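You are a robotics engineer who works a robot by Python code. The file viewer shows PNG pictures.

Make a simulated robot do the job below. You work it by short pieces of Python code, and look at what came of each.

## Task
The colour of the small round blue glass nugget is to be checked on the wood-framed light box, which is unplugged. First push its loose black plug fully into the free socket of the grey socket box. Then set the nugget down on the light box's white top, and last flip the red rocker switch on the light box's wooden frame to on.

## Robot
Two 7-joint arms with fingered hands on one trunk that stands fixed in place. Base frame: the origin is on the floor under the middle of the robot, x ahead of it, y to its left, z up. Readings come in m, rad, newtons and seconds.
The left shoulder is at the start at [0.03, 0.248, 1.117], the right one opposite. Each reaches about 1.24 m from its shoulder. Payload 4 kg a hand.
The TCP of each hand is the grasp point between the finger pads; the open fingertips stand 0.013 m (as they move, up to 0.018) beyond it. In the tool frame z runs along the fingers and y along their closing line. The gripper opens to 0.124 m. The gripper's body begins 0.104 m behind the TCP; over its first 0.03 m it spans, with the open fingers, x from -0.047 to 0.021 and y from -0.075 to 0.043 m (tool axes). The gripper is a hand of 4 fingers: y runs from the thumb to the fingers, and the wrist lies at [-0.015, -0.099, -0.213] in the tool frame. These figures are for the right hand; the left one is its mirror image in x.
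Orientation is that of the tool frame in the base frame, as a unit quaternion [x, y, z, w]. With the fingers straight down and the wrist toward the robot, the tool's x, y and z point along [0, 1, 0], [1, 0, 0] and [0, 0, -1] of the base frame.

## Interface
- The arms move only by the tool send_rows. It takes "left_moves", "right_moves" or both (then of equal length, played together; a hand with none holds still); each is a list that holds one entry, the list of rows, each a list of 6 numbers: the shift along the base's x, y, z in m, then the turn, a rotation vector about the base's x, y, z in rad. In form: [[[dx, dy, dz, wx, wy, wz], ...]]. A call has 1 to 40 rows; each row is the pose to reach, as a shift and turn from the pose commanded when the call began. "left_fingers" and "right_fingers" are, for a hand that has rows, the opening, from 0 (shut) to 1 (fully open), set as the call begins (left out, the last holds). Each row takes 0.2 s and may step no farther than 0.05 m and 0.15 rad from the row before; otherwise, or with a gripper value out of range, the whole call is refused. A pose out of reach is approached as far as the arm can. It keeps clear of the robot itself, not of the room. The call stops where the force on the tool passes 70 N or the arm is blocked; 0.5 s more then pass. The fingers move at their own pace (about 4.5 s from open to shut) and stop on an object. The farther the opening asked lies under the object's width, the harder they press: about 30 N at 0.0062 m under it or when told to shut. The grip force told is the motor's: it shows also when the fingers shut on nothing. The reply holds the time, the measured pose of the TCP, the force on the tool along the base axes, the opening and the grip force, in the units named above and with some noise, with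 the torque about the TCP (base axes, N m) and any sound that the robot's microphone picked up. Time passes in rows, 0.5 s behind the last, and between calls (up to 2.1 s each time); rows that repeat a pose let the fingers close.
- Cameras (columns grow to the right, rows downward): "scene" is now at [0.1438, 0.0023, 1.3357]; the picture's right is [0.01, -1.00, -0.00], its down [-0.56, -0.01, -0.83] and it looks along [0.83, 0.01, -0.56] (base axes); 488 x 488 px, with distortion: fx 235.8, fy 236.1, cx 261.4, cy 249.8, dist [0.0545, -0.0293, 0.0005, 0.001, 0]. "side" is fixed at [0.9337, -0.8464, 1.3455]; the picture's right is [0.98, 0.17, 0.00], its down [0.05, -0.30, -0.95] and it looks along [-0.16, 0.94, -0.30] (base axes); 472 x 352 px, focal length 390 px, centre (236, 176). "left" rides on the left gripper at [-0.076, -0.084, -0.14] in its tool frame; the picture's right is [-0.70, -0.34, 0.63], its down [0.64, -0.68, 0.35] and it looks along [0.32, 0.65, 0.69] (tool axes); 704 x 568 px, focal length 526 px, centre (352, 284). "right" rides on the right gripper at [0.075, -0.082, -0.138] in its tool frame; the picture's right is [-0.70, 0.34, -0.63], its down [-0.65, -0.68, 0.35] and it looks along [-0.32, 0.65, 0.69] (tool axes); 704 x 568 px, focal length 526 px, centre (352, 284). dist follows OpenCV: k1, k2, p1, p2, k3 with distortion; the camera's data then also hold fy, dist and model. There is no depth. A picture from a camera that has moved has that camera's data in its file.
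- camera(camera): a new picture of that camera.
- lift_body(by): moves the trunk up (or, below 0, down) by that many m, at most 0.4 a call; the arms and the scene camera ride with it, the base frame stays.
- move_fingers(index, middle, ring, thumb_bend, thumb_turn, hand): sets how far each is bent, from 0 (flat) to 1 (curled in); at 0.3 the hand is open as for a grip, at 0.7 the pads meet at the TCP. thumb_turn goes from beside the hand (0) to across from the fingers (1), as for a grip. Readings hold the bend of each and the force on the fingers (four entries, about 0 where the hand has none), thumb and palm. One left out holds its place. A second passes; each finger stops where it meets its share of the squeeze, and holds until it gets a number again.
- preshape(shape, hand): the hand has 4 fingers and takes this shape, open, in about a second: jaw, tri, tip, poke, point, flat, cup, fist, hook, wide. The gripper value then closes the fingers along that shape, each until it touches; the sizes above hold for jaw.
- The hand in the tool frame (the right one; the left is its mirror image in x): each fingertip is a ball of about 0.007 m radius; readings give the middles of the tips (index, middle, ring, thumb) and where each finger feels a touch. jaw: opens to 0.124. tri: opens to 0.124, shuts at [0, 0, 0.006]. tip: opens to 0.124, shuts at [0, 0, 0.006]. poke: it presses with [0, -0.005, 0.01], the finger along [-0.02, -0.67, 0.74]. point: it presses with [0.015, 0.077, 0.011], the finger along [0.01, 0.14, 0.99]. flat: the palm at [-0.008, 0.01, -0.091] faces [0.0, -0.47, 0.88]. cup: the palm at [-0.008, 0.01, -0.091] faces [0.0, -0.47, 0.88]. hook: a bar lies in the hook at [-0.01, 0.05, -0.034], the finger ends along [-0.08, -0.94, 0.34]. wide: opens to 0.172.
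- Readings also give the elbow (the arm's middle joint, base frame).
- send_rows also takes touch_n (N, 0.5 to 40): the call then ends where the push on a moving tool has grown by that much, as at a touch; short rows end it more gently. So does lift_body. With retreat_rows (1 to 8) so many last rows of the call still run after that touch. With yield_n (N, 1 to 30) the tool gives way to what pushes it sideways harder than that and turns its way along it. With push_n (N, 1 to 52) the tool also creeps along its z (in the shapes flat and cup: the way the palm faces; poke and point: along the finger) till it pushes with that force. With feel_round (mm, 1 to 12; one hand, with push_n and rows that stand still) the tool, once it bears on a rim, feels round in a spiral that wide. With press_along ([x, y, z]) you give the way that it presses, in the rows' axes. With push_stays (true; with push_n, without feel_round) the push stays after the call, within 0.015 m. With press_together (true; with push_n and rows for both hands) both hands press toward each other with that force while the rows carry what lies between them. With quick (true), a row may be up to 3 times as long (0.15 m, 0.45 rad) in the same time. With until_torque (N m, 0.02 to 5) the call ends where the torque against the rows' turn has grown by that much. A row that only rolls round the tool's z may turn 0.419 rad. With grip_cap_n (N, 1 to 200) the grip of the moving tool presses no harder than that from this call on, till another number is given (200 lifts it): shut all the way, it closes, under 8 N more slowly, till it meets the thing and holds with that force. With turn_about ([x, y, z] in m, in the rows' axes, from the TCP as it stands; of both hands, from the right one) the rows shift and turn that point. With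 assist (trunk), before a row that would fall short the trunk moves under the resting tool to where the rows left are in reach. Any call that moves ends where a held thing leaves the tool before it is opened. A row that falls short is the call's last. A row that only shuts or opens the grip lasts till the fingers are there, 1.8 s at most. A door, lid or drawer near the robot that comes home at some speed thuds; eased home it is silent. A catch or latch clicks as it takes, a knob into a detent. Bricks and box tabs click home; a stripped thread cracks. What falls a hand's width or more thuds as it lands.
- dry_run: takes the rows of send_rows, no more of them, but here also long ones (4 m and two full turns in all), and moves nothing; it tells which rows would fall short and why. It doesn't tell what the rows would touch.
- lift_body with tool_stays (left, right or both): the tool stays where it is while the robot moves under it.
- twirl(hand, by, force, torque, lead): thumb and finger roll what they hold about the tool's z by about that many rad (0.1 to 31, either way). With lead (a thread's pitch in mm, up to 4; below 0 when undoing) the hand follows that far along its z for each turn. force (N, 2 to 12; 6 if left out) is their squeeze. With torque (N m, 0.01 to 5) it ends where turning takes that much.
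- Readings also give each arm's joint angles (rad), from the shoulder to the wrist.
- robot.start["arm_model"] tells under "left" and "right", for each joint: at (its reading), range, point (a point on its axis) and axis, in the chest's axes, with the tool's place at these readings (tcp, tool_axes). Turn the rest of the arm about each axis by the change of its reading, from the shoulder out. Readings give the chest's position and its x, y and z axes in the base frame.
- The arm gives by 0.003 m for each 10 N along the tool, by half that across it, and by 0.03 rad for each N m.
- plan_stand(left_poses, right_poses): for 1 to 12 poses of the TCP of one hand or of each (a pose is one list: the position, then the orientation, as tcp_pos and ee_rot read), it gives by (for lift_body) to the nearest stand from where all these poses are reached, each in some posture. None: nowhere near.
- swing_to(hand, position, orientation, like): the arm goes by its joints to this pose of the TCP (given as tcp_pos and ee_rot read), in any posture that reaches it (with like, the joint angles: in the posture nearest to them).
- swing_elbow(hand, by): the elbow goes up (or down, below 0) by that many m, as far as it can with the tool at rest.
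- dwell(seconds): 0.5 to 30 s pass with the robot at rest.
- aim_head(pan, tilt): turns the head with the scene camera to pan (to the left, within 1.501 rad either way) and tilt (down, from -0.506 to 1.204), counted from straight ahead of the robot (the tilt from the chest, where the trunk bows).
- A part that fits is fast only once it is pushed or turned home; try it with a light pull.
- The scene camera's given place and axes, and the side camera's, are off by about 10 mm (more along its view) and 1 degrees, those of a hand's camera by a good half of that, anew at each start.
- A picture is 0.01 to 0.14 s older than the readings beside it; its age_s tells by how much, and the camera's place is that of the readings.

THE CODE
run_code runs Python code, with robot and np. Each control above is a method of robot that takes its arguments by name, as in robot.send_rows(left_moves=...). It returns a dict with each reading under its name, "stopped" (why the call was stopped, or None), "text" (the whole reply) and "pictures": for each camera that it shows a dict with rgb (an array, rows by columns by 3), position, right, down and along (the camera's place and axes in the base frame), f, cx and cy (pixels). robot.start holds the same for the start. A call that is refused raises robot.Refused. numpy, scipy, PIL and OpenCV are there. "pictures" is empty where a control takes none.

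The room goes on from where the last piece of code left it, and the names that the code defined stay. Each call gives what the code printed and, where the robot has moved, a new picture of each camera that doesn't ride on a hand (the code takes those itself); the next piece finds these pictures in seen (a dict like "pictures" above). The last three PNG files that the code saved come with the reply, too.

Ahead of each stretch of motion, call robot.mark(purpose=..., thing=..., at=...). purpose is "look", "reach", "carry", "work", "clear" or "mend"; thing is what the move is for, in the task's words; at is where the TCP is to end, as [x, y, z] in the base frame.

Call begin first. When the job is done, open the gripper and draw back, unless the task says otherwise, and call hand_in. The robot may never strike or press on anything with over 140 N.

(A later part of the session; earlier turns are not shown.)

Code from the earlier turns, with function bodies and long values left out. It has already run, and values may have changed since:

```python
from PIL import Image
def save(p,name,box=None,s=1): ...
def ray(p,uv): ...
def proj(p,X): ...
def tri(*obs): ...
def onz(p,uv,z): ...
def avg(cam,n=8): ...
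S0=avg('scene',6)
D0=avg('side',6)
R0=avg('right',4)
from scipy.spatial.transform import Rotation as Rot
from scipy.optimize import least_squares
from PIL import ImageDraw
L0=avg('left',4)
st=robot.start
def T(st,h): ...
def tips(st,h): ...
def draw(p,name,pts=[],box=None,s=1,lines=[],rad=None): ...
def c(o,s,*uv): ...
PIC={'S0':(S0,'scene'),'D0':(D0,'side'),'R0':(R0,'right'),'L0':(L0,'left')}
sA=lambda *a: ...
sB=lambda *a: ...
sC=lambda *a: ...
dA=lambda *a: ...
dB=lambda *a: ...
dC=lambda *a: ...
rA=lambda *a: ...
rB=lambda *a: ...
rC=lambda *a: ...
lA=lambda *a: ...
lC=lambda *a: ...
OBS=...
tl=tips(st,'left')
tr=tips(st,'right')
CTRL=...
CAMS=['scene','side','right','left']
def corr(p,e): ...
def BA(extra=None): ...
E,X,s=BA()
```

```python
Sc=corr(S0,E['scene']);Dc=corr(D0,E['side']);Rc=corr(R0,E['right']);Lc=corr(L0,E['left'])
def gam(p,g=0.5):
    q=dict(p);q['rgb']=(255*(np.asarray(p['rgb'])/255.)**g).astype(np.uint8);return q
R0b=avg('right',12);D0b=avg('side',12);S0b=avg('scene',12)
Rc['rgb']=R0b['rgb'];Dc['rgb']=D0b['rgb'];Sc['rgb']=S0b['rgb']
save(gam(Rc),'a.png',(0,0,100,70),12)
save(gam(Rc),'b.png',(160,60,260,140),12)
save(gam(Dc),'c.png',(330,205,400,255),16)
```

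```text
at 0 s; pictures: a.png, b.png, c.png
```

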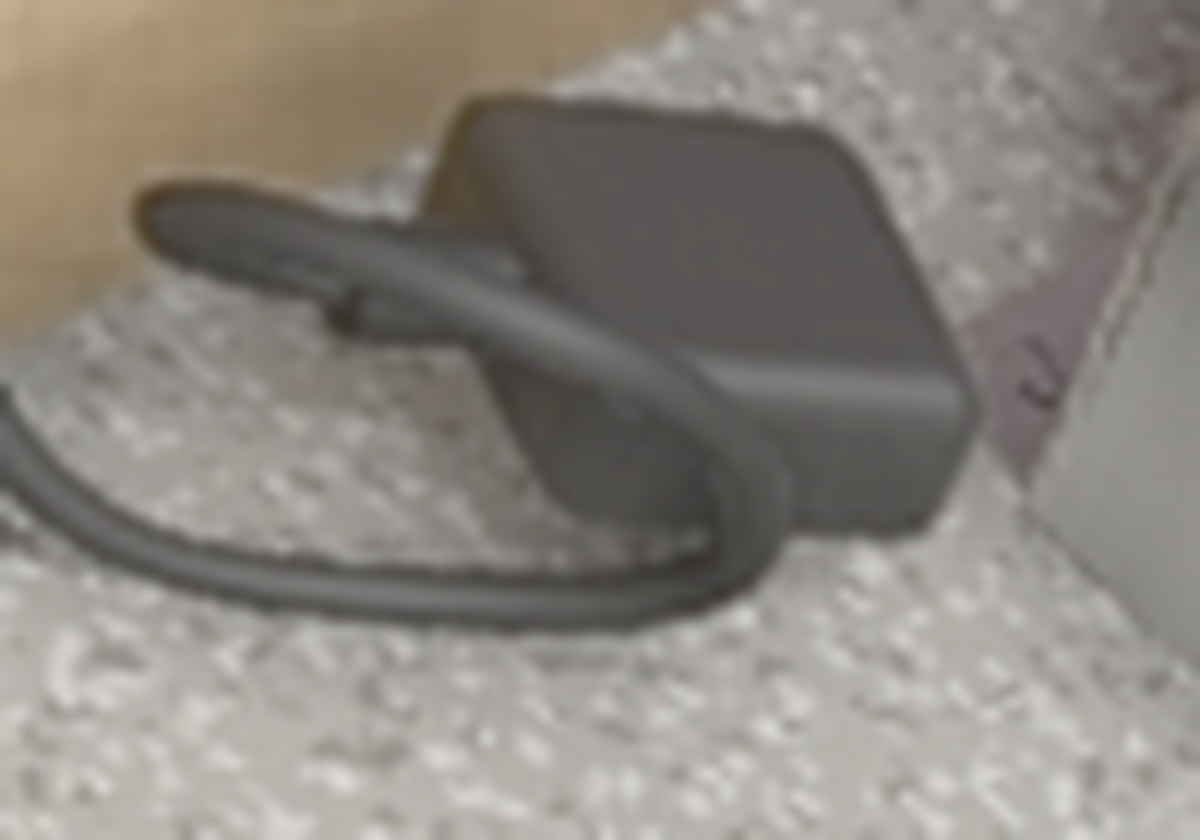

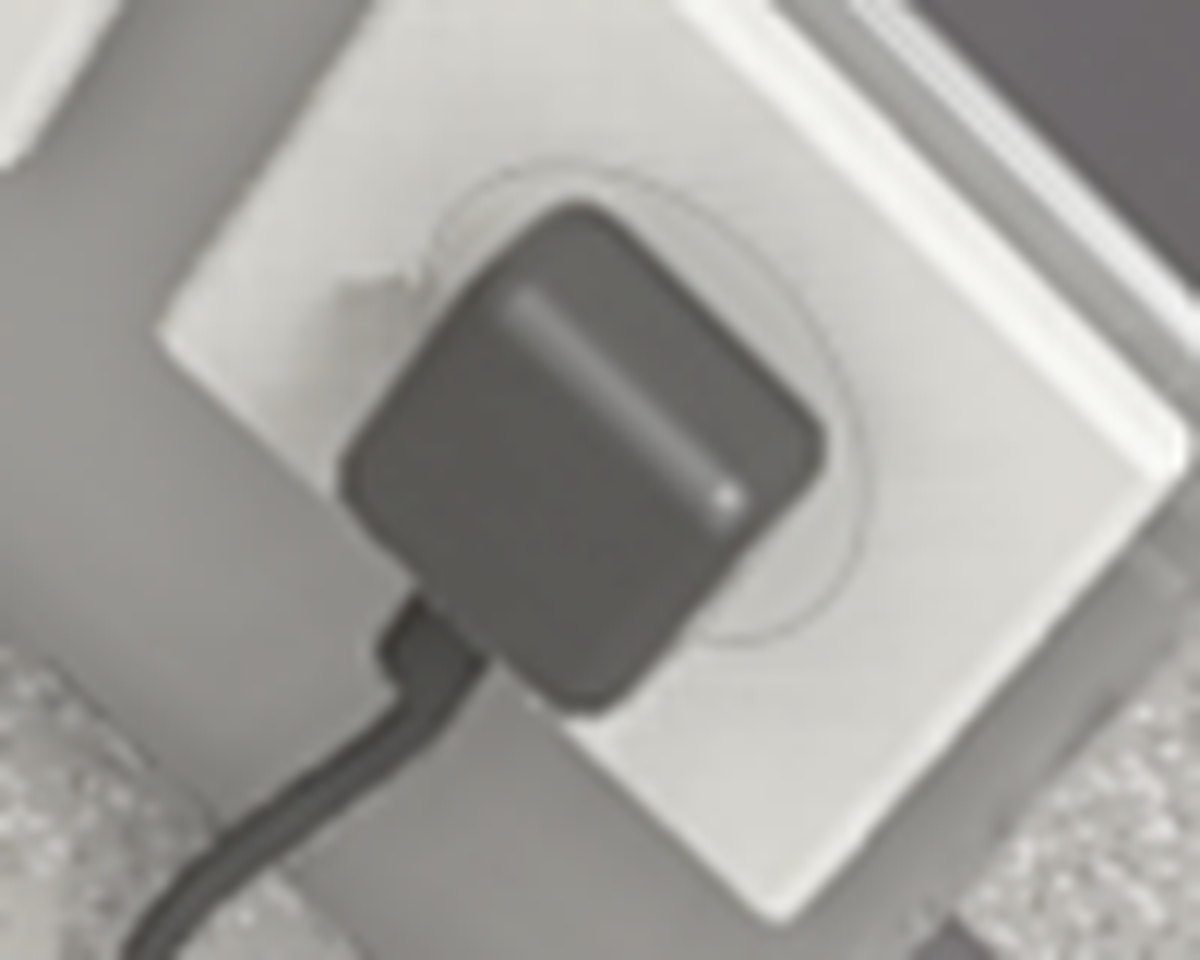

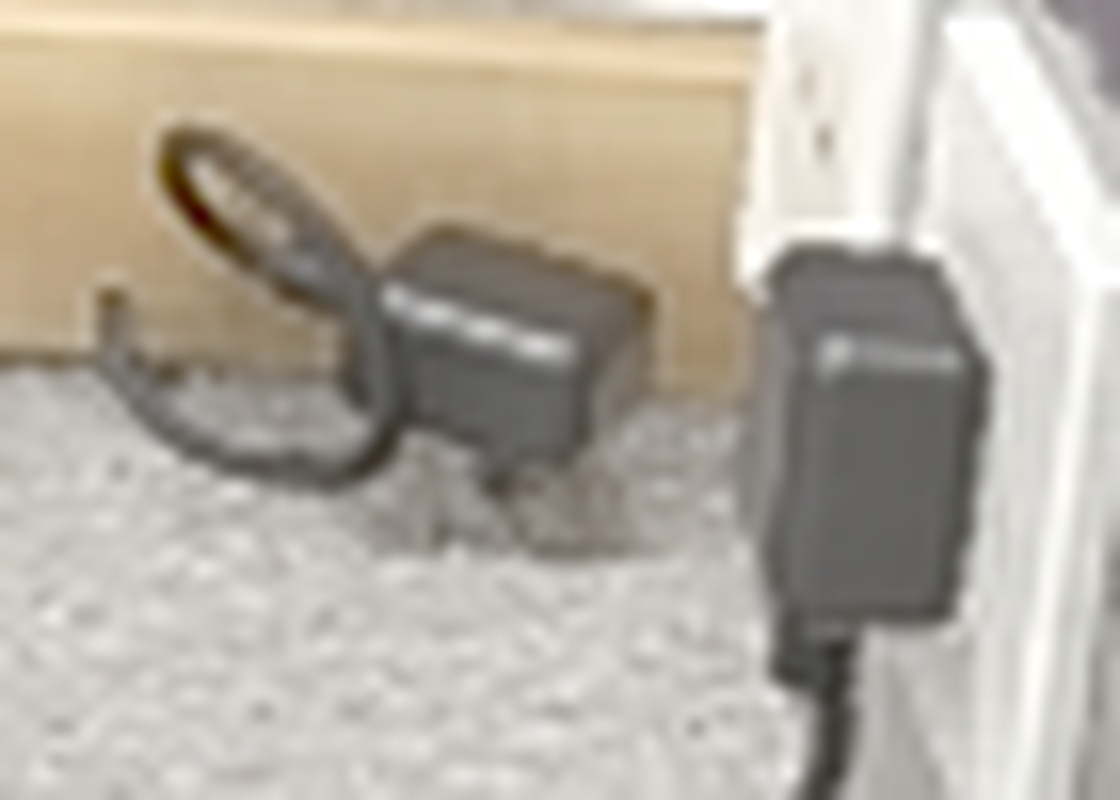

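```python
import itertools
from scipy.spatial import ConvexHull
SG=np.array(list(itertools.product([-1,1],repeat=3)),float)
def sil_res(p,uvs,cen,R,half,r=0.003):
    C=cen+R.apply(SG*(half-r))
    Q=np.array([proj(p,x) for x in C]);H=ConvexHull(Q);V=Q[H.vertices]
    rp=r*p['f']/((cen-p['position'])@p['along'])
    out=[]
    for uv in np.array(uvs,float):
        ins=(H.equations[:,:2]@uv+H.equations[:,2]).max()
        if ins<=0: d=ins
        else:
            A=V;B=np.roll(V,-1,0);t=np.clip(((uv-A)*(B-A)).sum(1)/((B-A)**2).sum(1),0,1)
            d=np.linalg.norm(A+t[:,None]*(B-A)-uv,axis=1).min()
        out.append(d-rp)
    return out
def boxlines(cen,R,half):
    C=cen+R.apply(SG*half)
    return [(C[i],C[j]) for i in range(8) for j in range(i) if np.abs(SG[i]-SG[j]).sum()==2]
pr1=[c((160,60),12,*x) for x in [(580,198),(700,300),(800,400),(828,445),(760,535),(680,630),(585,717),(500,662),(380,545),(338,475),(400,375),(480,275),(530,228)]]
pd1=[c((330,205),16,*x) for x in [(850,243),(935,255),(965,315),(990,375),(975,500),(955,615),(890,628),(770,590),(742,490),(750,350),(785,255)]]
ps1=[sB(*x) for x in [(820,250),(760,320),(880,320),(785,392),(850,392)]]
pr2=[c((0,0),12,*x) for x in [(490,93),(600,103),(720,113),(830,128),(880,205),(930,305),(980,405),(955,475),(915,537),(830,537),(600,527),(540,480),(490,390),(425,195),(450,125)]]
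pd2=[c((330,205),16,*x) for x in [(455,225),(550,255),(640,285),(655,320),(635,400),(570,460),(450,437),(360,405),(340,375),(400,265)]]
# plug frame: x = pins, y = pin line, z = away from cable
def f(x):
    I=Rot.identity();h=x[:3]
    R2=Rot.from_rotvec(x[9:12])
    return sil_res(Rc,pr1,x[3:6],I,h)+sil_res(Dc,pd1,x[3:6],I,h)+sil_res(Sc,ps1,x[3:6],I,h)+sil_res(Rc,pr2,x[6:9],R2,h)+sil_res(Dc,pd2,x[6:9],R2,h)
s=least_squares(f,[.012,.018,.019,1.1,-.103,1.008,1.086,.075,.938,0,1.75,0],x_scale=[.01]*9+[1]*3)
print(s.x,np.sqrt(np.mean(s.fun**2)))
half=s.x[:3];pc=s.x[6:9];pR=Rot.from_rotvec(s.x[9:12]);print(pR.as_matrix())
def pluglines(pc,pR,half):
    return boxlines(pc,pR,half)+[(pc+pR.apply([half[0],y,0]),pc+pR.apply([half[0]+.019,y,0])) for y in(-.0095,.0095)]
print(pluglines(pc,pR,half)[-2:])
draw(gam(Rc),'a.png',[],(0,0,100,70),10,pluglines(pc,pR,half))
draw(gam(Dc),'b.png',[],(330,205,400,255),14,pluglines(pc,pR,half)+boxlines(s.x[3:6],Rot.identity(),half))
draw(gam(Sc),'c.png',[],(230,185,270,220),20,pluglines(pc,pR,half))
```

```text
[ 0.0107  0.0169  0.0186  1.0993 -0.103   1.0076  1.0835  0.0691  0.9393  0.3568  1.5885 -0.3902] 0.2286207883192404
[[-0.0531  0.4549  0.889 ]
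 [-0.0087  0.89   -0.4559]
 [-0.9986 -0.032  -0.0433]]
[(array([1.0786, 0.0606, 0.9289]), array([1.0776, 0.0604, 0.91  ])), (array([1.0872, 0.0775, 0.9283]), array([1.0862, 0.0773, 0.9094]))]
at 0 s; pictures: a.png, b.png, c.png
```

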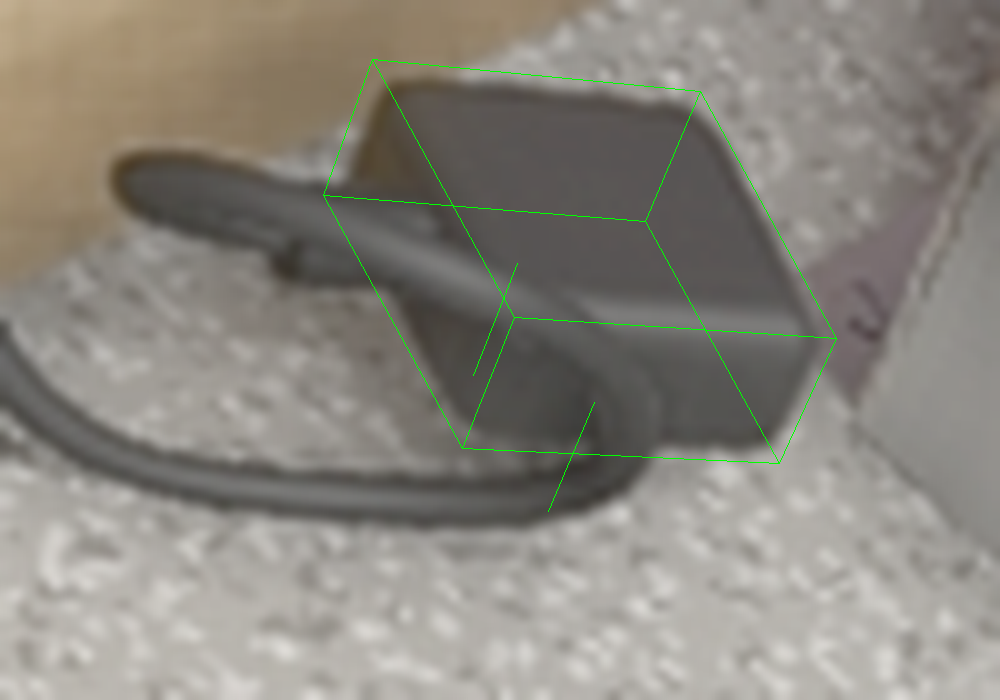

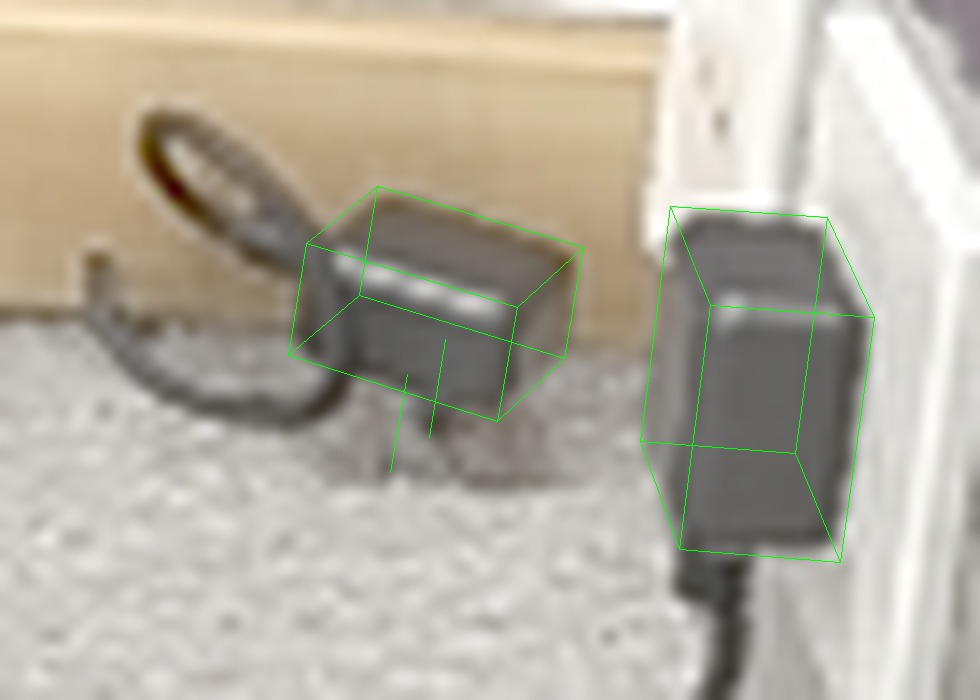

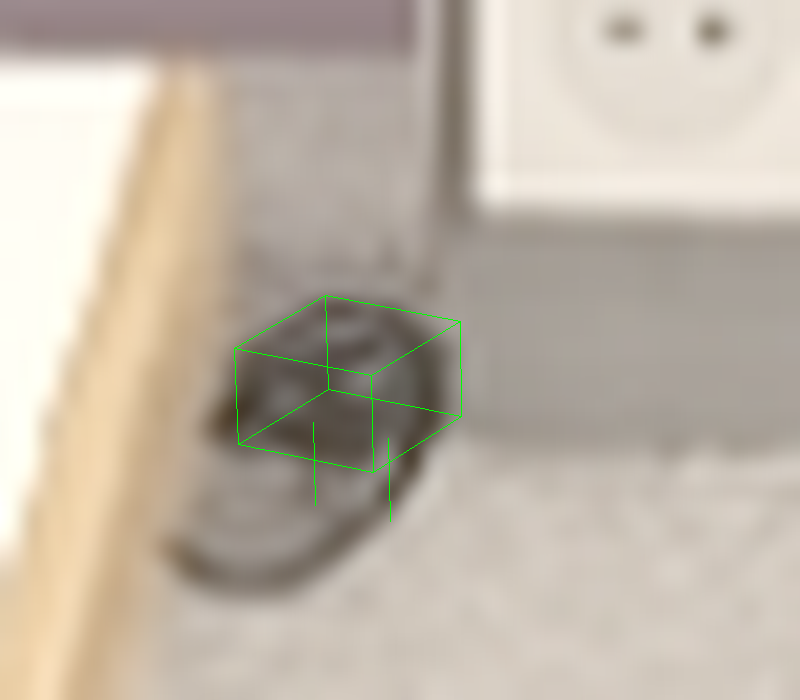

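```python
from scipy.interpolate import splprep,splev
def dense(P,n=300):
    t,_=splprep(np.array(P).T,s=0,k=2);return np.array(splev(np.linspace(0,1,n),t)).T
cr=[c((0,0),12,*x) for x in [(340,285),(250,255),(165,215),(230,205),(330,245),(450,295),(560,345),(680,400),(755,490),(720,575),(600,605),(400,600),(200,570),(80,510),(0,410)]]
cd=dense([c((330,205),16,*x) for x in [(285,270),(220,230),(175,165),(195,138),(260,180),(330,250),(375,320),(385,410),(330,472),(230,462),(150,410),(112,345),(108,297)]])
cs=dense([sB(*x) for x in [(160,575),(175,530),(235,497),(285,510),(302,550),(275,620),(220,670),(165,685),(120,660)]])
for uv in cr:
    o,d=ray(Rc,uv);ts=np.linspace(.65,.82,341);cost=[]
    for t in ts:
        Y=o+d*t;cost.append(np.linalg.norm(cd-proj(Dc,Y),axis=1).min()**2+np.linalg.norm(cs-proj(Sc,Y),axis=1).min()**2)
    cost=np.array(cost);i=[j for j in range(1,340) if cost[j]<cost[j-1] and cost[j]<=cost[j+1] and cost[j]<3]
    print(np.round(uv,1),[( (o+d*ts[j]).round(3).tolist(),round(cost[j],2)) for j in i])
def ori(y,z):
    z=np.array(z,float);z/=np.linalg.norm(z);y=np.array(y,float);y-=z*(y@z);y/=np.linalg.norm(y)
    return Rot.from_matrix(np.array([np.cross(y,z),y,z]).T)
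def pose(p,R): return list(map(float,p))+list(map(float,R.as_quat()))
for h,sg in(('right',-1),('left',1)):
    g=pose([1.0835,.069,.944],ori([sg*.455,sg*.89,0],[0,0,-1]));i=pose([1.095,.001,1.008],ori([0,sg,0],[1,0,0]))
    for nm,ps in(('grasp',[g]),('ins',[i]),('both',[g,i])):
        r=robot.plan_stand(**{h+'_poses':ps});print(h,nm,r['text'])
```

```text
[28.3 23.8] []
[20.8 21.2] [([1.035, 0.082, 0.959], np.float64(2.58)), ([1.048, 0.089, 0.944], np.float64(0.67))]
[13.8 17.9] [([1.036, 0.09, 0.954], np.float64(0.01)), ([1.074, 0.112, 0.909], np.float64(1.47))]
[19.2 17.1] [([1.036, 0.085, 0.961], np.float64(0.39)), ([1.053, 0.095, 0.941], np.float64(1.48))]
[27.5 20.4] [([1.035, 0.076, 0.966], np.float64(2.08)), ([1.065, 0.092, 0.933], np.float64(2.72))]
[37.5 24.6] [([1.035, 0.066, 0.972], np.float64(1.01))]
[46.7 28.8] [([1.038, 0.058, 0.974], np.float64(0.03))]
[56.7 33.3] [([1.052, 0.053, 0.964], np.float64(0.06))]
[62.9 40.8] [([1.063, 0.05, 0.95], np.float64(0.04))]
[60.  47.9] [([1.065, 0.051, 0.935], np.float64(0.19))]
[50.  50.4] [([1.062, 0.058, 0.923], np.float64(0.16))]
[33.3 50. ] [([1.025, 0.056, 0.949], np.float64(0.9)), ([1.054, 0.071, 0.914], np.float64(0.12))]
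[16.7 47.5] [([1.039, 0.08, 0.915], np.float64(0.11))]
[ 6.7 42.5] [([1.033, 0.089, 0.917], np.float64(0.04))]
[ 0.  34.2] [([1.03, 0.095, 0.925], np.float64(1.13))]
right grasp by: None
right ins by: -0.2
right both by: None
left grasp by: None
left ins by: -0.2
left both by: None
at 0 s; pictures: scene, side
```

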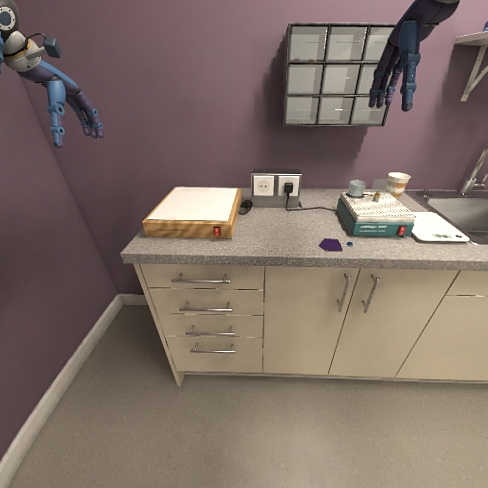

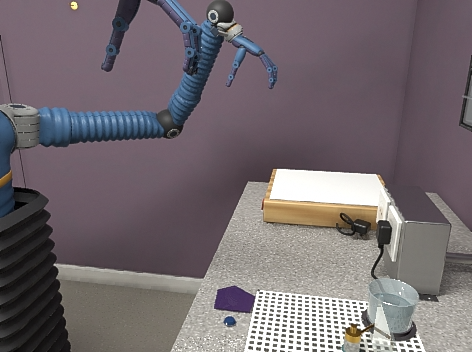

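```python
AM=robot.start['arm_model']
def fk(h,q,chest=None):
    m=AM[h];R=np.eye(3);t=np.zeros(3);pts=[]
    for i in range(7):
        p=np.array(m['point'][i]);a=np.array(m['axis'][i]);a/=np.linalg.norm(a)
        pts.append(R@p+t)
        Ri=Rot.from_rotvec(a*(q[i]-m['at'][i])).as_matrix()
        t=t+R@(p-Ri@p);R=R@Ri
    tcp=R@np.array(m['tcp'])+t;M=R@np.array(m['tool_axes']).T
    if chest is not None:
        cp,cA=chest;cA=np.array(cA).T
        return cA@tcp+cp,cA@M,np.array(pts)@cA.T+cp
    return tcp,M,np.array(pts)
ch=lambda s:(np.array(s['chest position']),np.array(s['chest axes']))
for h in('left','right'):
    a,M,pts=fk(h,st[h+'_joint angles'],ch(st));print(a,st[h+'_tcp_pos']);print(pts);print(np.linalg.norm(pts[3]-pts[1]),np.linalg.norm(pts[5]-pts[3]))
u=np.array([.889,-.456,0]);w=np.array([.456,.889,0]);dn=np.array([0,0,-1.])
for h,sg in(('right',-1),('right',1),('left',1),('left',-1)):
    for al in (10,20,30,45,60,75):
        a=np.radians(al)
        R=ori(sg*w,dn*np.cos(a)+u*np.sin(a))
        g=pose([1.0835,.069,.944],R)
        wr=np.array(g[:3])+R.apply([-.015 if h=='right' else .015,-.099,-.213])
        r=robot.plan_stand(**{h+'_poses':[g]});print(h,sg,al,r['text'],wr,np.linalg.norm(wr-[.03,.248*(1 if h=='left' else -1),1.124]).round(3))
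```

```text
[0.743  0.4353 1.25  ] [0.7493, 0.4357, 1.2437]
[[0.0304 0.1628 1.1176]
 [0.0304 0.2481 1.1176]
 [0.1367 0.3603 1.0968]
 [0.4032 0.6102 1.0775]
 [0.4979 0.5761 1.1992]
 [0.6432 0.4501 1.4629]
 [0.6764 0.4501 1.4191]]
0.5212688059700267 0.48141190208685486
[ 0.6786 -0.2431  1.3302] [0.6863, -0.2416, 1.3239]
[[ 0.0305 -0.1627  1.1176]
 [ 0.0305 -0.2481  1.1176]
 [ 0.132  -0.3605  1.1547]
 [ 0.3865 -0.5998  1.2635]
 [ 0.466  -0.5051  1.3616]
 [ 0.5785 -0.2582  1.543 ]
 [ 0.6118 -0.2581  1.4991]]
0.5212980094205583 0.48138622320930174
right -1 10 by: None [1.0827 0.1807 1.1512] 1.137
right -1 20 by: None [1.0514 0.1967 1.139 ] 1.114
right -1 30 by: None [1.0224 0.2116 1.121 ] 1.094
right -1 45 by: None [0.9853 0.2306 1.0841] 1.069
right -1 60 by: None [0.9579 0.2447 1.0376] 1.054
right -1 75 by: None [0.9422 0.2528 0.9847] 1.05
right 1 10 by: None [ 1.0186 -0.009   1.1564] 1.018
right 1 20 by: None [0.9861 0.0077 1.1493] 0.99
right 1 30 by: -0.1 [0.9552 0.0236 1.136 ] 0.964
right 1 45 by: -0.2 [0.9138 0.0448 1.1053] 0.931
right 1 60 by: -0.2 [0.8809 0.0617 1.0636] 0.908
right 1 75 by: -0.2 [0.8587 0.073  1.0137] 0.896
left 1 10 by: None [0.9923 0.0045 1.1512] 0.993
left 1 20 by: -0.1 [0.961  0.0206 1.139 ] 0.958
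left 1 30 by: -0.1 [0.9321 0.0354 1.121 ] 0.927
left 1 45 by: -0.2 [0.8949 0.0545 1.0841] 0.887
left 1 60 by: -0.2 [0.8675 0.0685 1.0376] 0.861
left 1 75 by: -0.2 [0.8518 0.0766 0.9847] 0.851
left -1 10 by: None [1.1089 0.1672 1.1564] 1.082
left -1 20 by: None [1.0765 0.1839 1.1493] 1.049
left -1 30 by: None [1.0455 0.1997 1.136 ] 1.017
left -1 45 by: -0.2 [1.0042 0.221  1.1053] 0.975
left -1 60 by: -0.2 [0.9713 0.2378 1.0636] 0.943
left -1 75 by: -0.2 [0.9491 0.2492 1.0137] 0.926
at 0 s; pictures: scene, side
```

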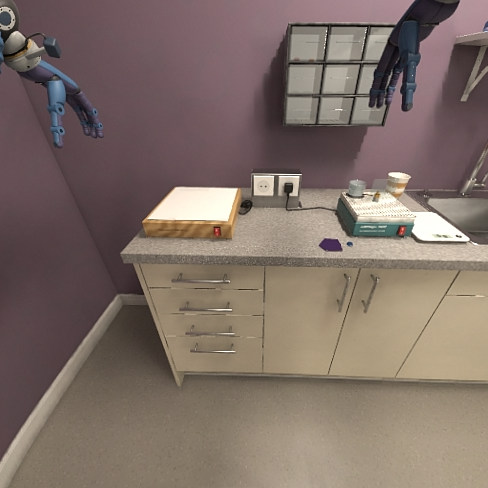

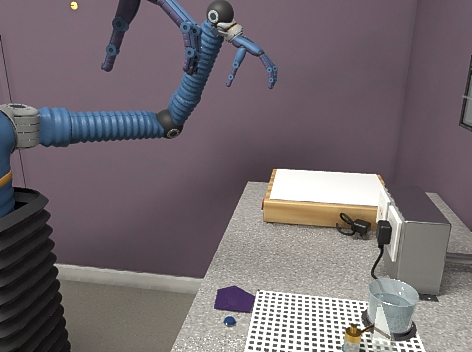

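```python
def dry(h,poses,s=None):
    s=s or cur
    p0,R0_=T(s,h)
    rows=[list(map(float,np.r_[np.array(p)-p0,(R*R0_.inv()).as_rotvec()])) for p,R in poses]
    return robot.dry_run(**{h+'_moves':[rows]})
cur=st
for h,sg in(('right',-1),('right',1),('left',1),('left',-1)):
    for al in (0,10,20,30,45):
        a=np.radians(al)
        R=ori(sg*w,dn*np.cos(a)+u*np.sin(a))
        try:
            r=dry(h,[([1.0835,.069,.944],R)]);print(h,sg,al,r['text'])
        except robot.Refused as e: print(h,sg,al,e)
```

```text
right -1 0 right hand would fall short: row 1 (row 1: the arm is stretched; short by 0.155 m and 0.506 rad; no clear posture reaches the last pose from here; with assist the robot looks for a place from which the rows are in reach)
right fingertips at the last pose, as now bent (base frame): [[1.057, 0.003, 0.941], [1.042, 0.01, 0.941], [1.026, 0.017, 0.946], [1.113, 0.129, 0.945]]
right -1 10 right hand would fall short: row 1 (row 1: the arm is stretched; short by 0.129 m and 0.419 rad; no clear posture reaches the last pose from here; with assist the robot looks for a place from which the rows are in reach)
right fingertips at the last pose, as now bent (base frame): [[1.058, 0.002, 0.942], [1.043, 0.01, 0.939], [1.027, 0.017, 0.941], [1.113, 0.129, 0.945]]
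right -1 20 right hand would fall short: row 1 (row 1: the arm is stretched; short by 0.105 m and 0.349 rad; no clear posture reaches the last pose from here; with assist the robot looks for a place from which the rows are in reach)
right fingertips at the last pose, as now bent (base frame): [[1.058, 0.002, 0.944], [1.044, 0.009, 0.938], [1.028, 0.016, 0.937], [1.113, 0.129, 0.945]]
right -1 30 right hand would fall short: row 1 (row 1: the arm is stretched; short by 0.081 m and 0.279 rad; no clear posture reaches the last pose from here; with assist the robot looks for a place from which the rows are in reach)
right fingertips at the last pose, as now bent (base frame): [[1.058, 0.002, 0.946], [1.045, 0.009, 0.937], [1.029, 0.016, 0.933], [1.113, 0.129, 0.945]]
right -1 45 right hand would fall short: row 1 (row 1: the arm would meet the robot's body; short by 0.055 m and 0.192 rad; no clear posture reaches the last pose from here; with assist the robot looks for a place from which the rows are in reach)
right fingertips at the last pose, as now bent (base frame): [[1.058, 0.002, 0.948], [1.047, 0.008, 0.936], [1.033, 0.014, 0.927], [1.113, 0.129, 0.945]]
right 1 0 right hand would fall short: row 1 (row 1: joint 7 at its end (1 is at the shoulder); short by 0.242 m and 0.419 rad; no clear posture reaches the last pose from here; with assist the robot looks for a place from which the rows are in reach)
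right fingertips at the last pose, as now bent (base frame): [[1.106, 0.133, 0.941], [1.121, 0.125, 0.941], [1.136, 0.118, 0.946], [1.05, 0.006, 0.945]]
right 1 10 right hand would fall short: row 1 (row 1: joint 7 at its end (1 is at the shoulder); short by 0.228 m and 0.401 rad; the last pose is in reach with the trunk moved by -0.1 m; with assist the robot looks for a place from which the rows are in reach)
right fingertips at the last pose, as now bent (base frame): [[1.106, 0.132, 0.939], [1.121, 0.125, 0.942], [1.136, 0.119, 0.95], [1.05, 0.006, 0.945]]
right 1 20 right hand would fall short: row 1 (row 1: joint 7 at its end (1 is at the shoulder); short by 0.194 m and 0.367 rad; another posture of the arm reaches the last pose; with assist the robot looks for a place from which the rows are in reach)
right fingertips at the last pose, as now bent (base frame): [[1.107, 0.132, 0.938], [1.122, 0.125, 0.944], [1.135, 0.119, 0.955], [1.05, 0.006, 0.945]]
right 1 30 right hand would fall short: row 1 (row 1: joint 7 at its end (1 is at the shoulder); short by 0.167 m and 0.314 rad; another posture of the arm reaches the last pose; with assist the robot looks for a place from which the rows are in reach)
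right fingertips at the last pose, as now bent (base frame): [[1.109, 0.131, 0.937], [1.122, 0.125, 0.946], [1.133, 0.12, 0.959], [1.05, 0.006, 0.945]]
right 1 45 right hand would fall short: row 1 (row 1: joint 3, 7 at its end (1 is at the shoulder); short by 0.037 m and 0.07 rad; another posture of the arm reaches the last pose; with assist the robot looks for a place from which the rows are in reach)
right fingertips at the last pose, as now bent (base frame): [[1.111, 0.13, 0.936], [1.121, 0.125, 0.948], [1.129, 0.122, 0.964], [1.051, 0.006, 0.945]]
left 1 0 left hand would fall short: row 1 (row 1: the arm is stretched; short by 0.029 m and 0.052 rad; no clear posture reaches the last pose from here; it does with the tool turned by [-0.244, -0.471, 0.0] rad about the base axes; with assist the robot looks for a place from which the rows are in reach)
left fingertips at the last pose, as now bent (base frame): [[1.121, 0.126, 0.941], [1.106, 0.134, 0.941], [1.091, 0.143, 0.946], [1.051, 0.007, 0.945]]
left 1 10 every row is in reach
left fingertips at the last pose, as now bent (base frame): [[1.122, 0.126, 0.942], [1.107, 0.134, 0.939], [1.092, 0.143, 0.941], [1.051, 0.007, 0.945]]
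left 1 20 every row is in reach
left fingertips at the last pose, as now bent (base frame): [[1.122, 0.126, 0.944], [1.108, 0.133, 0.938], [1.093, 0.142, 0.937], [1.051, 0.007, 0.945]]
left 1 30 every row is in reach
left fingertips at the last pose, as now bent (base frame): [[1.122, 0.126, 0.945], [1.109, 0.132, 0.937], [1.094, 0.141, 0.933], [1.051, 0.007, 0.945]]
left 1 45 every row is in reach
left fingertips at the last pose, as now bent (base frame): [[1.122, 0.126, 0.948], [1.111, 0.131, 0.936], [1.098, 0.139, 0.928], [1.052, 0.007, 0.945]]
left -1 0 left hand would fall short: row 1 (row 1: the arm is stretched; short by 0.125 m and 0.436 rad; no clear posture reaches the last pose from here; with assist the robot looks for a place from which the rows are in reach)
left fingertips at the last pose, as now bent (base frame): [[1.044, 0.011, 0.941], [1.059, 0.003, 0.941], [1.074, -0.006, 0.946], [1.114, 0.13, 0.945]]
left -1 10 left hand would fall short: row 1 (row 1: the arm is stretched; short by 0.089 m and 0.314 rad; no clear posture reaches the last pose from here; with assist the robot looks for a place from which the rows are in reach)
left fingertips at the last pose, as now bent (base frame): [[1.045, 0.01, 0.94], [1.06, 0.003, 0.943], [1.073, -0.005, 0.95], [1.114, 0.13, 0.945]]
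left -1 20 left hand would fall short: row 1 (row 1: the arm is stretched; short by 0.05 m and 0.175 rad; no clear posture reaches the last pose from here; with assist the robot looks for a place from which the rows are in reach)
left fingertips at the last pose, as now bent (base frame): [[1.046, 0.01, 0.938], [1.06, 0.003, 0.944], [1.072, -0.005, 0.955], [1.114, 0.13, 0.945]]
left -1 30 left hand would fall short: row 1 (row 1: the arm is stretched; short by 0.014 m and 0.052 rad; the last pose is in reach with the trunk moved by -0.1 m; with assist the robot looks for a place from which the rows are in reach)
left fingertips at the last pose, as now bent (base frame): [[1.047, 0.009, 0.938], [1.06, 0.002, 0.946], [1.07, -0.004, 0.959], [1.114, 0.13, 0.945]]
left -1 45 every row is in reach
left fingertips at the last pose, as now bent (base frame): [[1.049, 0.008, 0.937], [1.06, 0.003, 0.949], [1.067, -0.002, 0.964], [1.114, 0.13, 0.945]]
at 0 s; pictures: scene, side
```

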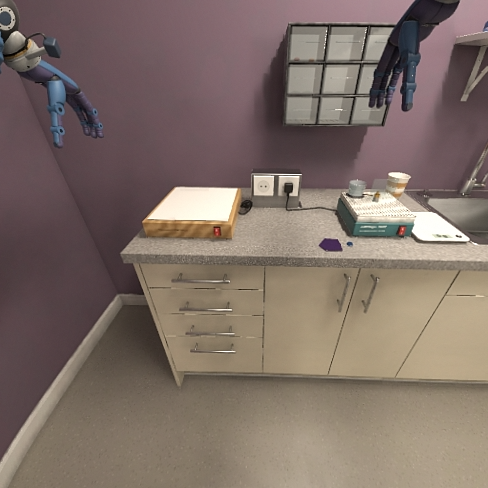

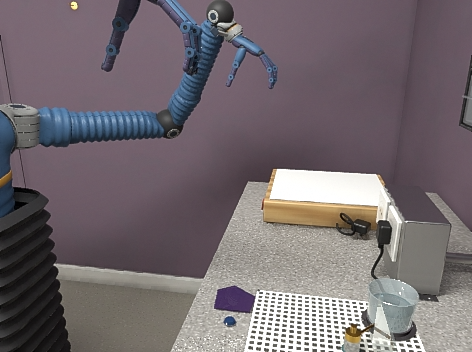

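```python
def on_tool_x(p,uv,s,h,x):
    o,d=ray(p,uv);t,R=T(s,h);o=R.inv().apply(o-t);d=R.inv().apply(d);return o+d*(x-o[0])/d[0]
for n,uv,x in [('iMCP',(1195,235),-.008),('iPIP',(1255,348),-.016),('iDIP',(1266,419),-.016),('itip',(1260,468),-.008),('mPIP',(1293,340),.001),('mDIP',(1290,418),.001),('t0',(1062,188),0),('t1',(1016,314),-.009),('t2',(985,398),-.009),('ttip',(968,453),0)]:
    print(n,on_tool_x(Dc,dC(*uv),st,'left',x))
def show(r,h='left'):
    global cur
    cur=r
    print('t',r['time'],'stopped',r['stopped'])
    for l in r['text'].split('\n'):
        o='right' if h=='left' else 'left'
        if not l.startswith(o+'_') and not l.startswith(('time','head')): print(' ',l)
robot.mark(purpose='reach',thing='loose black plug',at=[1.086,0.068,0.944])
r=robot.preshape(shape='tip',hand='left')
r=robot.lift_body(by=-0.12);show(r)
print(r['right_tcp_pos'],r['right_elbow'])
D1=corr(avg('side',6),E['side']);L1=corr(avg('left',2),E['left']);s1=r
u0,v0=proj(D1,r['left_tcp_pos']);print(u0,v0)
bx=(int(u0-60),int(v0-80),int(u0+50),int(v0+15));print(bx)
draw(gam(D1,.7),'a.png',tips(r,'left'),bx,10,rad=.007)
draw(L1,'b.png',tips(r,'left'),None,1,rad=.007)
```

```text
iMCP [-0.008   0.0359 -0.0968]
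iPIP [-0.016   0.0649 -0.0487]
iDIP [-0.016   0.0708 -0.0179]
itip [-0.008   0.068   0.0044]
mPIP [ 0.001   0.0804 -0.0517]
mDIP [ 0.001   0.0802 -0.0174]
t0 [ 0.     -0.0257 -0.1167]
t1 [-0.009  -0.045  -0.0621]
t2 [-0.009  -0.0594 -0.0248]
ttip [ 0.     -0.0692  0.0007]
t 2.9 stopped None
  left_tcp_pos: [0.7473, 0.4359, 1.128]
  left_ee_rot: [0.707, 0.707, 0.001, 0.001]
  left_wrist_force: [-0.9, 0.4, 0.2]
  left_moment: [0.02, -0.06, 0.01]
  left_grip_width: 0.1232
  left_gripper_force: 0.0
  left_shape: tip
  left_bend: [0.3, 0.93, 0.95, 0.3, 0.98]
  left_finger forces: [0.0, 0.0, 0.1, 0.1, 0.0, 0.0]
  left_fingertips: [[-0.0005, 0.0691, 0.0046], [0.0093, -0.0083, -0.0569], [0.0238, -0.0112, -0.0672], [-0.0001, -0.0693, 0.001]]
  left_joint angles: [1.613, 0.806, -0.435, 1.71, 1.025, -2.019, 0.447]
  left_elbow: [0.4318, 0.6107, 0.9426]
  trunk travel left (down, up): [-0.158, 0.32]
  chest position: [0.0262, 0.0021, 0.9944]
  chest axes: [[0.9689, -0.0002, -0.2475], [0.0, 1.0, -0.0007], [0.2475, 0.0007, 0.9689]]
[0.6833, -0.2412, 1.2064] [0.4262, -0.5962, 1.1127]
248.19464266354095 120.46329138582172
(188, 40, 298, 135)
at 3 s; pictures: scene, side, a.png, b.png
```

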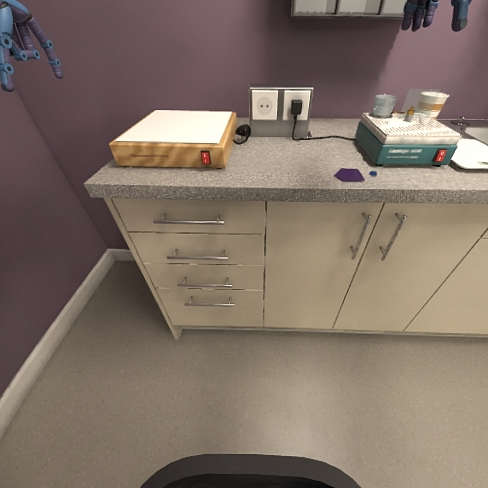

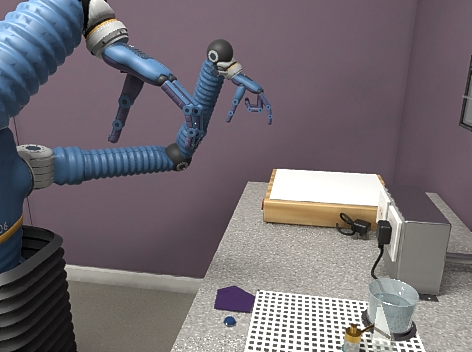

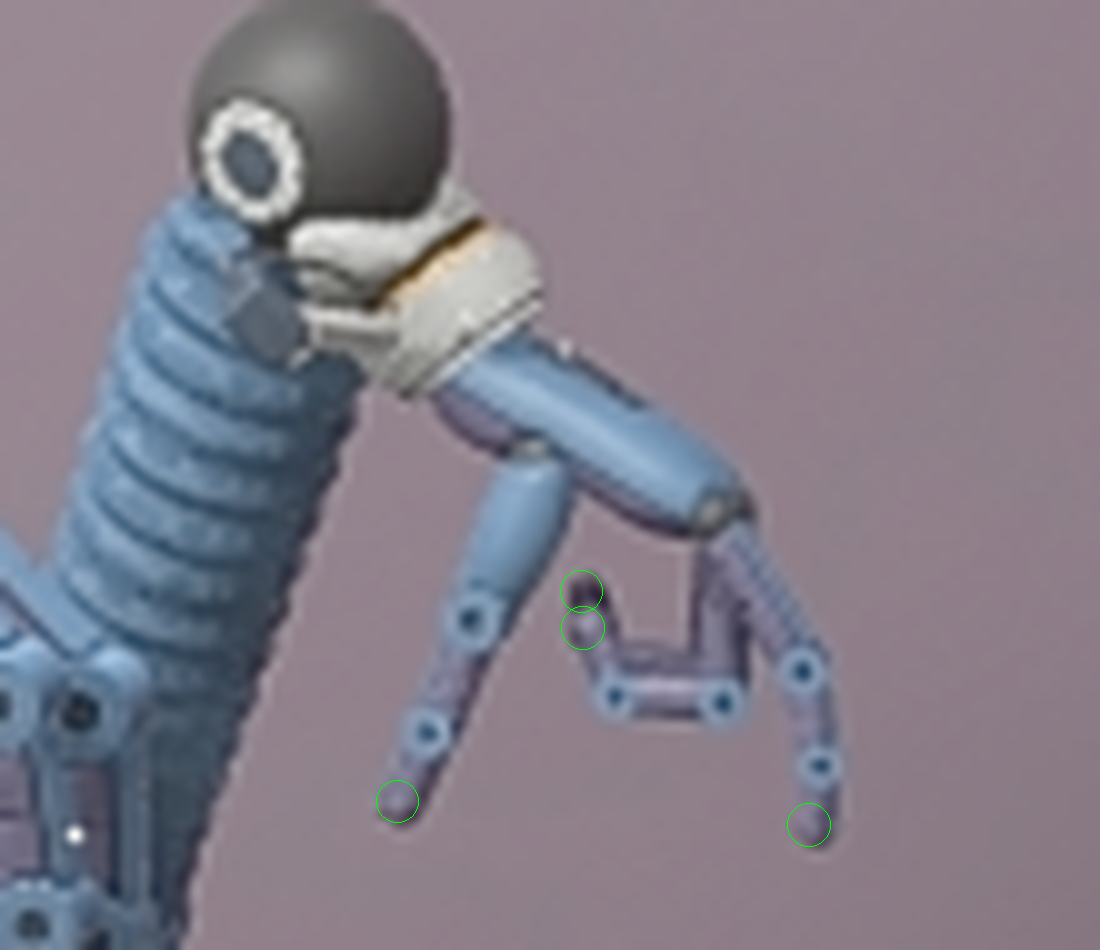

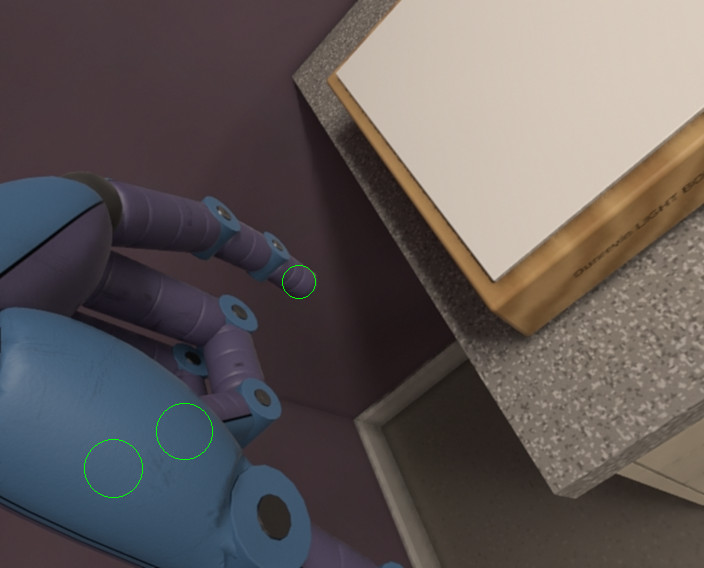

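```python
from scipy.interpolate import CubicSpline,PchipInterpolator
from scipy.spatial.transform import Slerp
def path(h,wps,n=None,vmax=0.035,wmax=0.12,s=None,ease=True):
    s=s or cur;p0,Q0=T(s,h)
    Ps=np.array([p0]+[np.array(p,float) for p,R in wps]);Rs=Rot.concatenate([Q0]+[R for p,R in wps])
    d=[max(np.linalg.norm(Ps[i+1]-Ps[i])/vmax,(Rs[i+1]*Rs[i].inv()).magnitude()/wmax,1e-4) for i in range(len(wps))]
    k=np.r_[0,np.cumsum(d)];tot=k[-1];k=k/tot
    if n is None: n=int(min(40,max(3,np.ceil(tot*1.35))))
    t=np.arange(1,n+1)/n
    if ease:
        a=.25;v=1/(1-a);t=np.where(t<a,v*t*t/(2*a),np.where(t>1-a,1-v*(1-t)**2/(2*a),v*(t-a/2)))
    t=np.clip(t,0,1)
    P=PchipInterpolator(k,Ps)(t) if len(wps)>1 else Ps[0]+t[:,None]*(Ps[1]-Ps[0])
    R=Slerp(k,Rs)(t)
    return [list(map(float,np.r_[P[i]-p0,(R[i]*Q0.inv()).as_rotvec()])) for i in range(n)]
def gori(al,be,yaw=-27):
    y=np.radians(yaw);uu=np.array([np.cos(y),np.sin(y),0]);ww=np.array([-np.sin(y),np.cos(y),0])
    return Rot.from_rotvec(-ww*np.radians(al))*Rot.from_rotvec(uu*np.radians(be))*ori(ww,dn)
RG=gori(7,18);print(RG.as_matrix())
G=np.array([1.087,.067,.947])
sh=fk('left',cur['left_joint angles'],ch(cur))[2][1];print(sh)
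wr=G+RG.apply([.015,-.099,-.213]);print(wr,np.linalg.norm(wr-sh),'cam',G+RG.apply([-.076,-.084,-.14]))
H=np.array([1.068,.058,1.015]);print(np.linalg.norm(H+RG.apply([.015,-.099,-.213])-sh))
rows=path('left',[([.93,.2,1.08],Slerp([0,1],Rot.concatenate([T(cur,'left')[1],RG]))(.62)),(H,RG)]);print(len(rows))
print(robot.dry_run(left_moves=[rows])['text'])
RI=pR.inv()*RG
print('ins wrist',np.array([1.097,.001,1.012])+RI.apply([.015,-.099,-.213]))
print(dry('left',[(H,RG),(G,RG),([1.06,.04,1.0],RG),([1.05,.001,1.012],RI),([1.097,.001,1.012],RI)])['text'])
```

```text
[[-0.8844  0.3982  0.2436]
 [ 0.4506  0.8645  0.2227]
 [-0.1219  0.3067 -0.944 ]]
[0.0594 0.2495 0.9875]
[ 0.9824 -0.0593  1.1159] 0.9817541036334669 cam [ 1.0867 -0.071   1.0627]
0.978185144685154
20
every row is in reach
left fingertips at the last pose, as now bent (base frame): [[1.098, 0.118, 1.029], [1.044, 0.042, 1.063], [1.027, 0.044, 1.07], [1.042, -0.002, 0.991]]
ins wrist [ 0.935  -0.1643  0.9693]
every row is in reach
left fingertips at the last pose, as now bent (base frame): [[1.08, 0.067, 1.007], [1.049, -0.026, 0.992], [1.043, -0.032, 0.976], [1.122, -0.064, 1.013]]
at 3 s; pictures: scene, side
```

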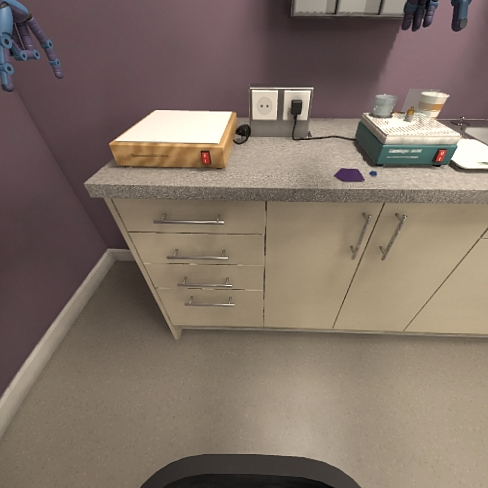

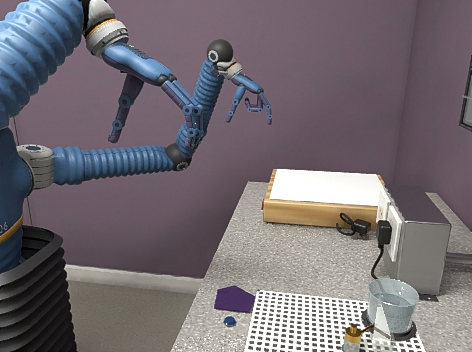

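```python
S1=avg('scene',6)
robot.mark(purpose='reach',thing='loose black plug',at=G.tolist())
r=robot.send_rows(left_moves=[rows],left_fingers=0.39);show(r);s2=r
D2r=avg('side',6);L2r=avg('left',4);S2r=avg('scene',6)
D2=corr(D2r,E['side']);L2=corr(L2r,E['left']);S2=corr(S2r,E['scene'])
draw(gam(D2,.7),'a.png',tips(r,'left')[[0,3]],(280,130,430,270),7,pluglines(pc,pR,half),rad=.007)
draw(gam(L2,.7),'b.png',tips(r,'left')[[0,3]],None,1.7,pluglines(pc,pR,half),rad=.007)
draw(gam(S2,.7),'c.png',tips(r,'left')[[0,3]],(200,40,320,160),8,pluglines(pc,pR,half),rad=.007)
```

```text
t 8.2 stopped None
  left_tcp_pos: [1.0687, 0.0581, 1.0127]
  left_ee_rot: [0.222, 0.961, 0.137, 0.095]
  left_wrist_force: [-0.5, 0.1, -0.2]
  left_moment: [-0.01, 0.01, -0.01]
  left_grip_width: 0.0498
  left_gripper_force: 0.1
  left_shape: tip
  left_bend: [0.55, 0.93, 0.95, 0.54, 1.0]
  left_finger forces: [0.0, 0.1, 0.0, 0.1, 0.0, 0.0]
  left_fingertips: [[-0.0003, 0.0305, 0.0052], [0.0089, -0.007, -0.0567], [0.0238, -0.0112, -0.0672], [-0.0014, -0.0341, 0.0068]]
  left_joint angles: [1.95, -0.028, -1.29, 0.656, 0.428, -1.822, 1.564]
  left_elbow: [0.5714, 0.1985, 1.0671]
  left joints allow a turn about the tool's z of: [2.618, -0.175]
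  trunk travel left (down, up): [-0.158, 0.32]
  chest position: [0.0287, -0.0016, 0.9927]
  chest axes: [[0.9683, 0.0006, -0.2498], [0.0, 1.0, 0.0026], [0.2498, -0.0025, 0.9683]]
at 8 s; pictures: scene, side, a.png, b.png, c.png
```

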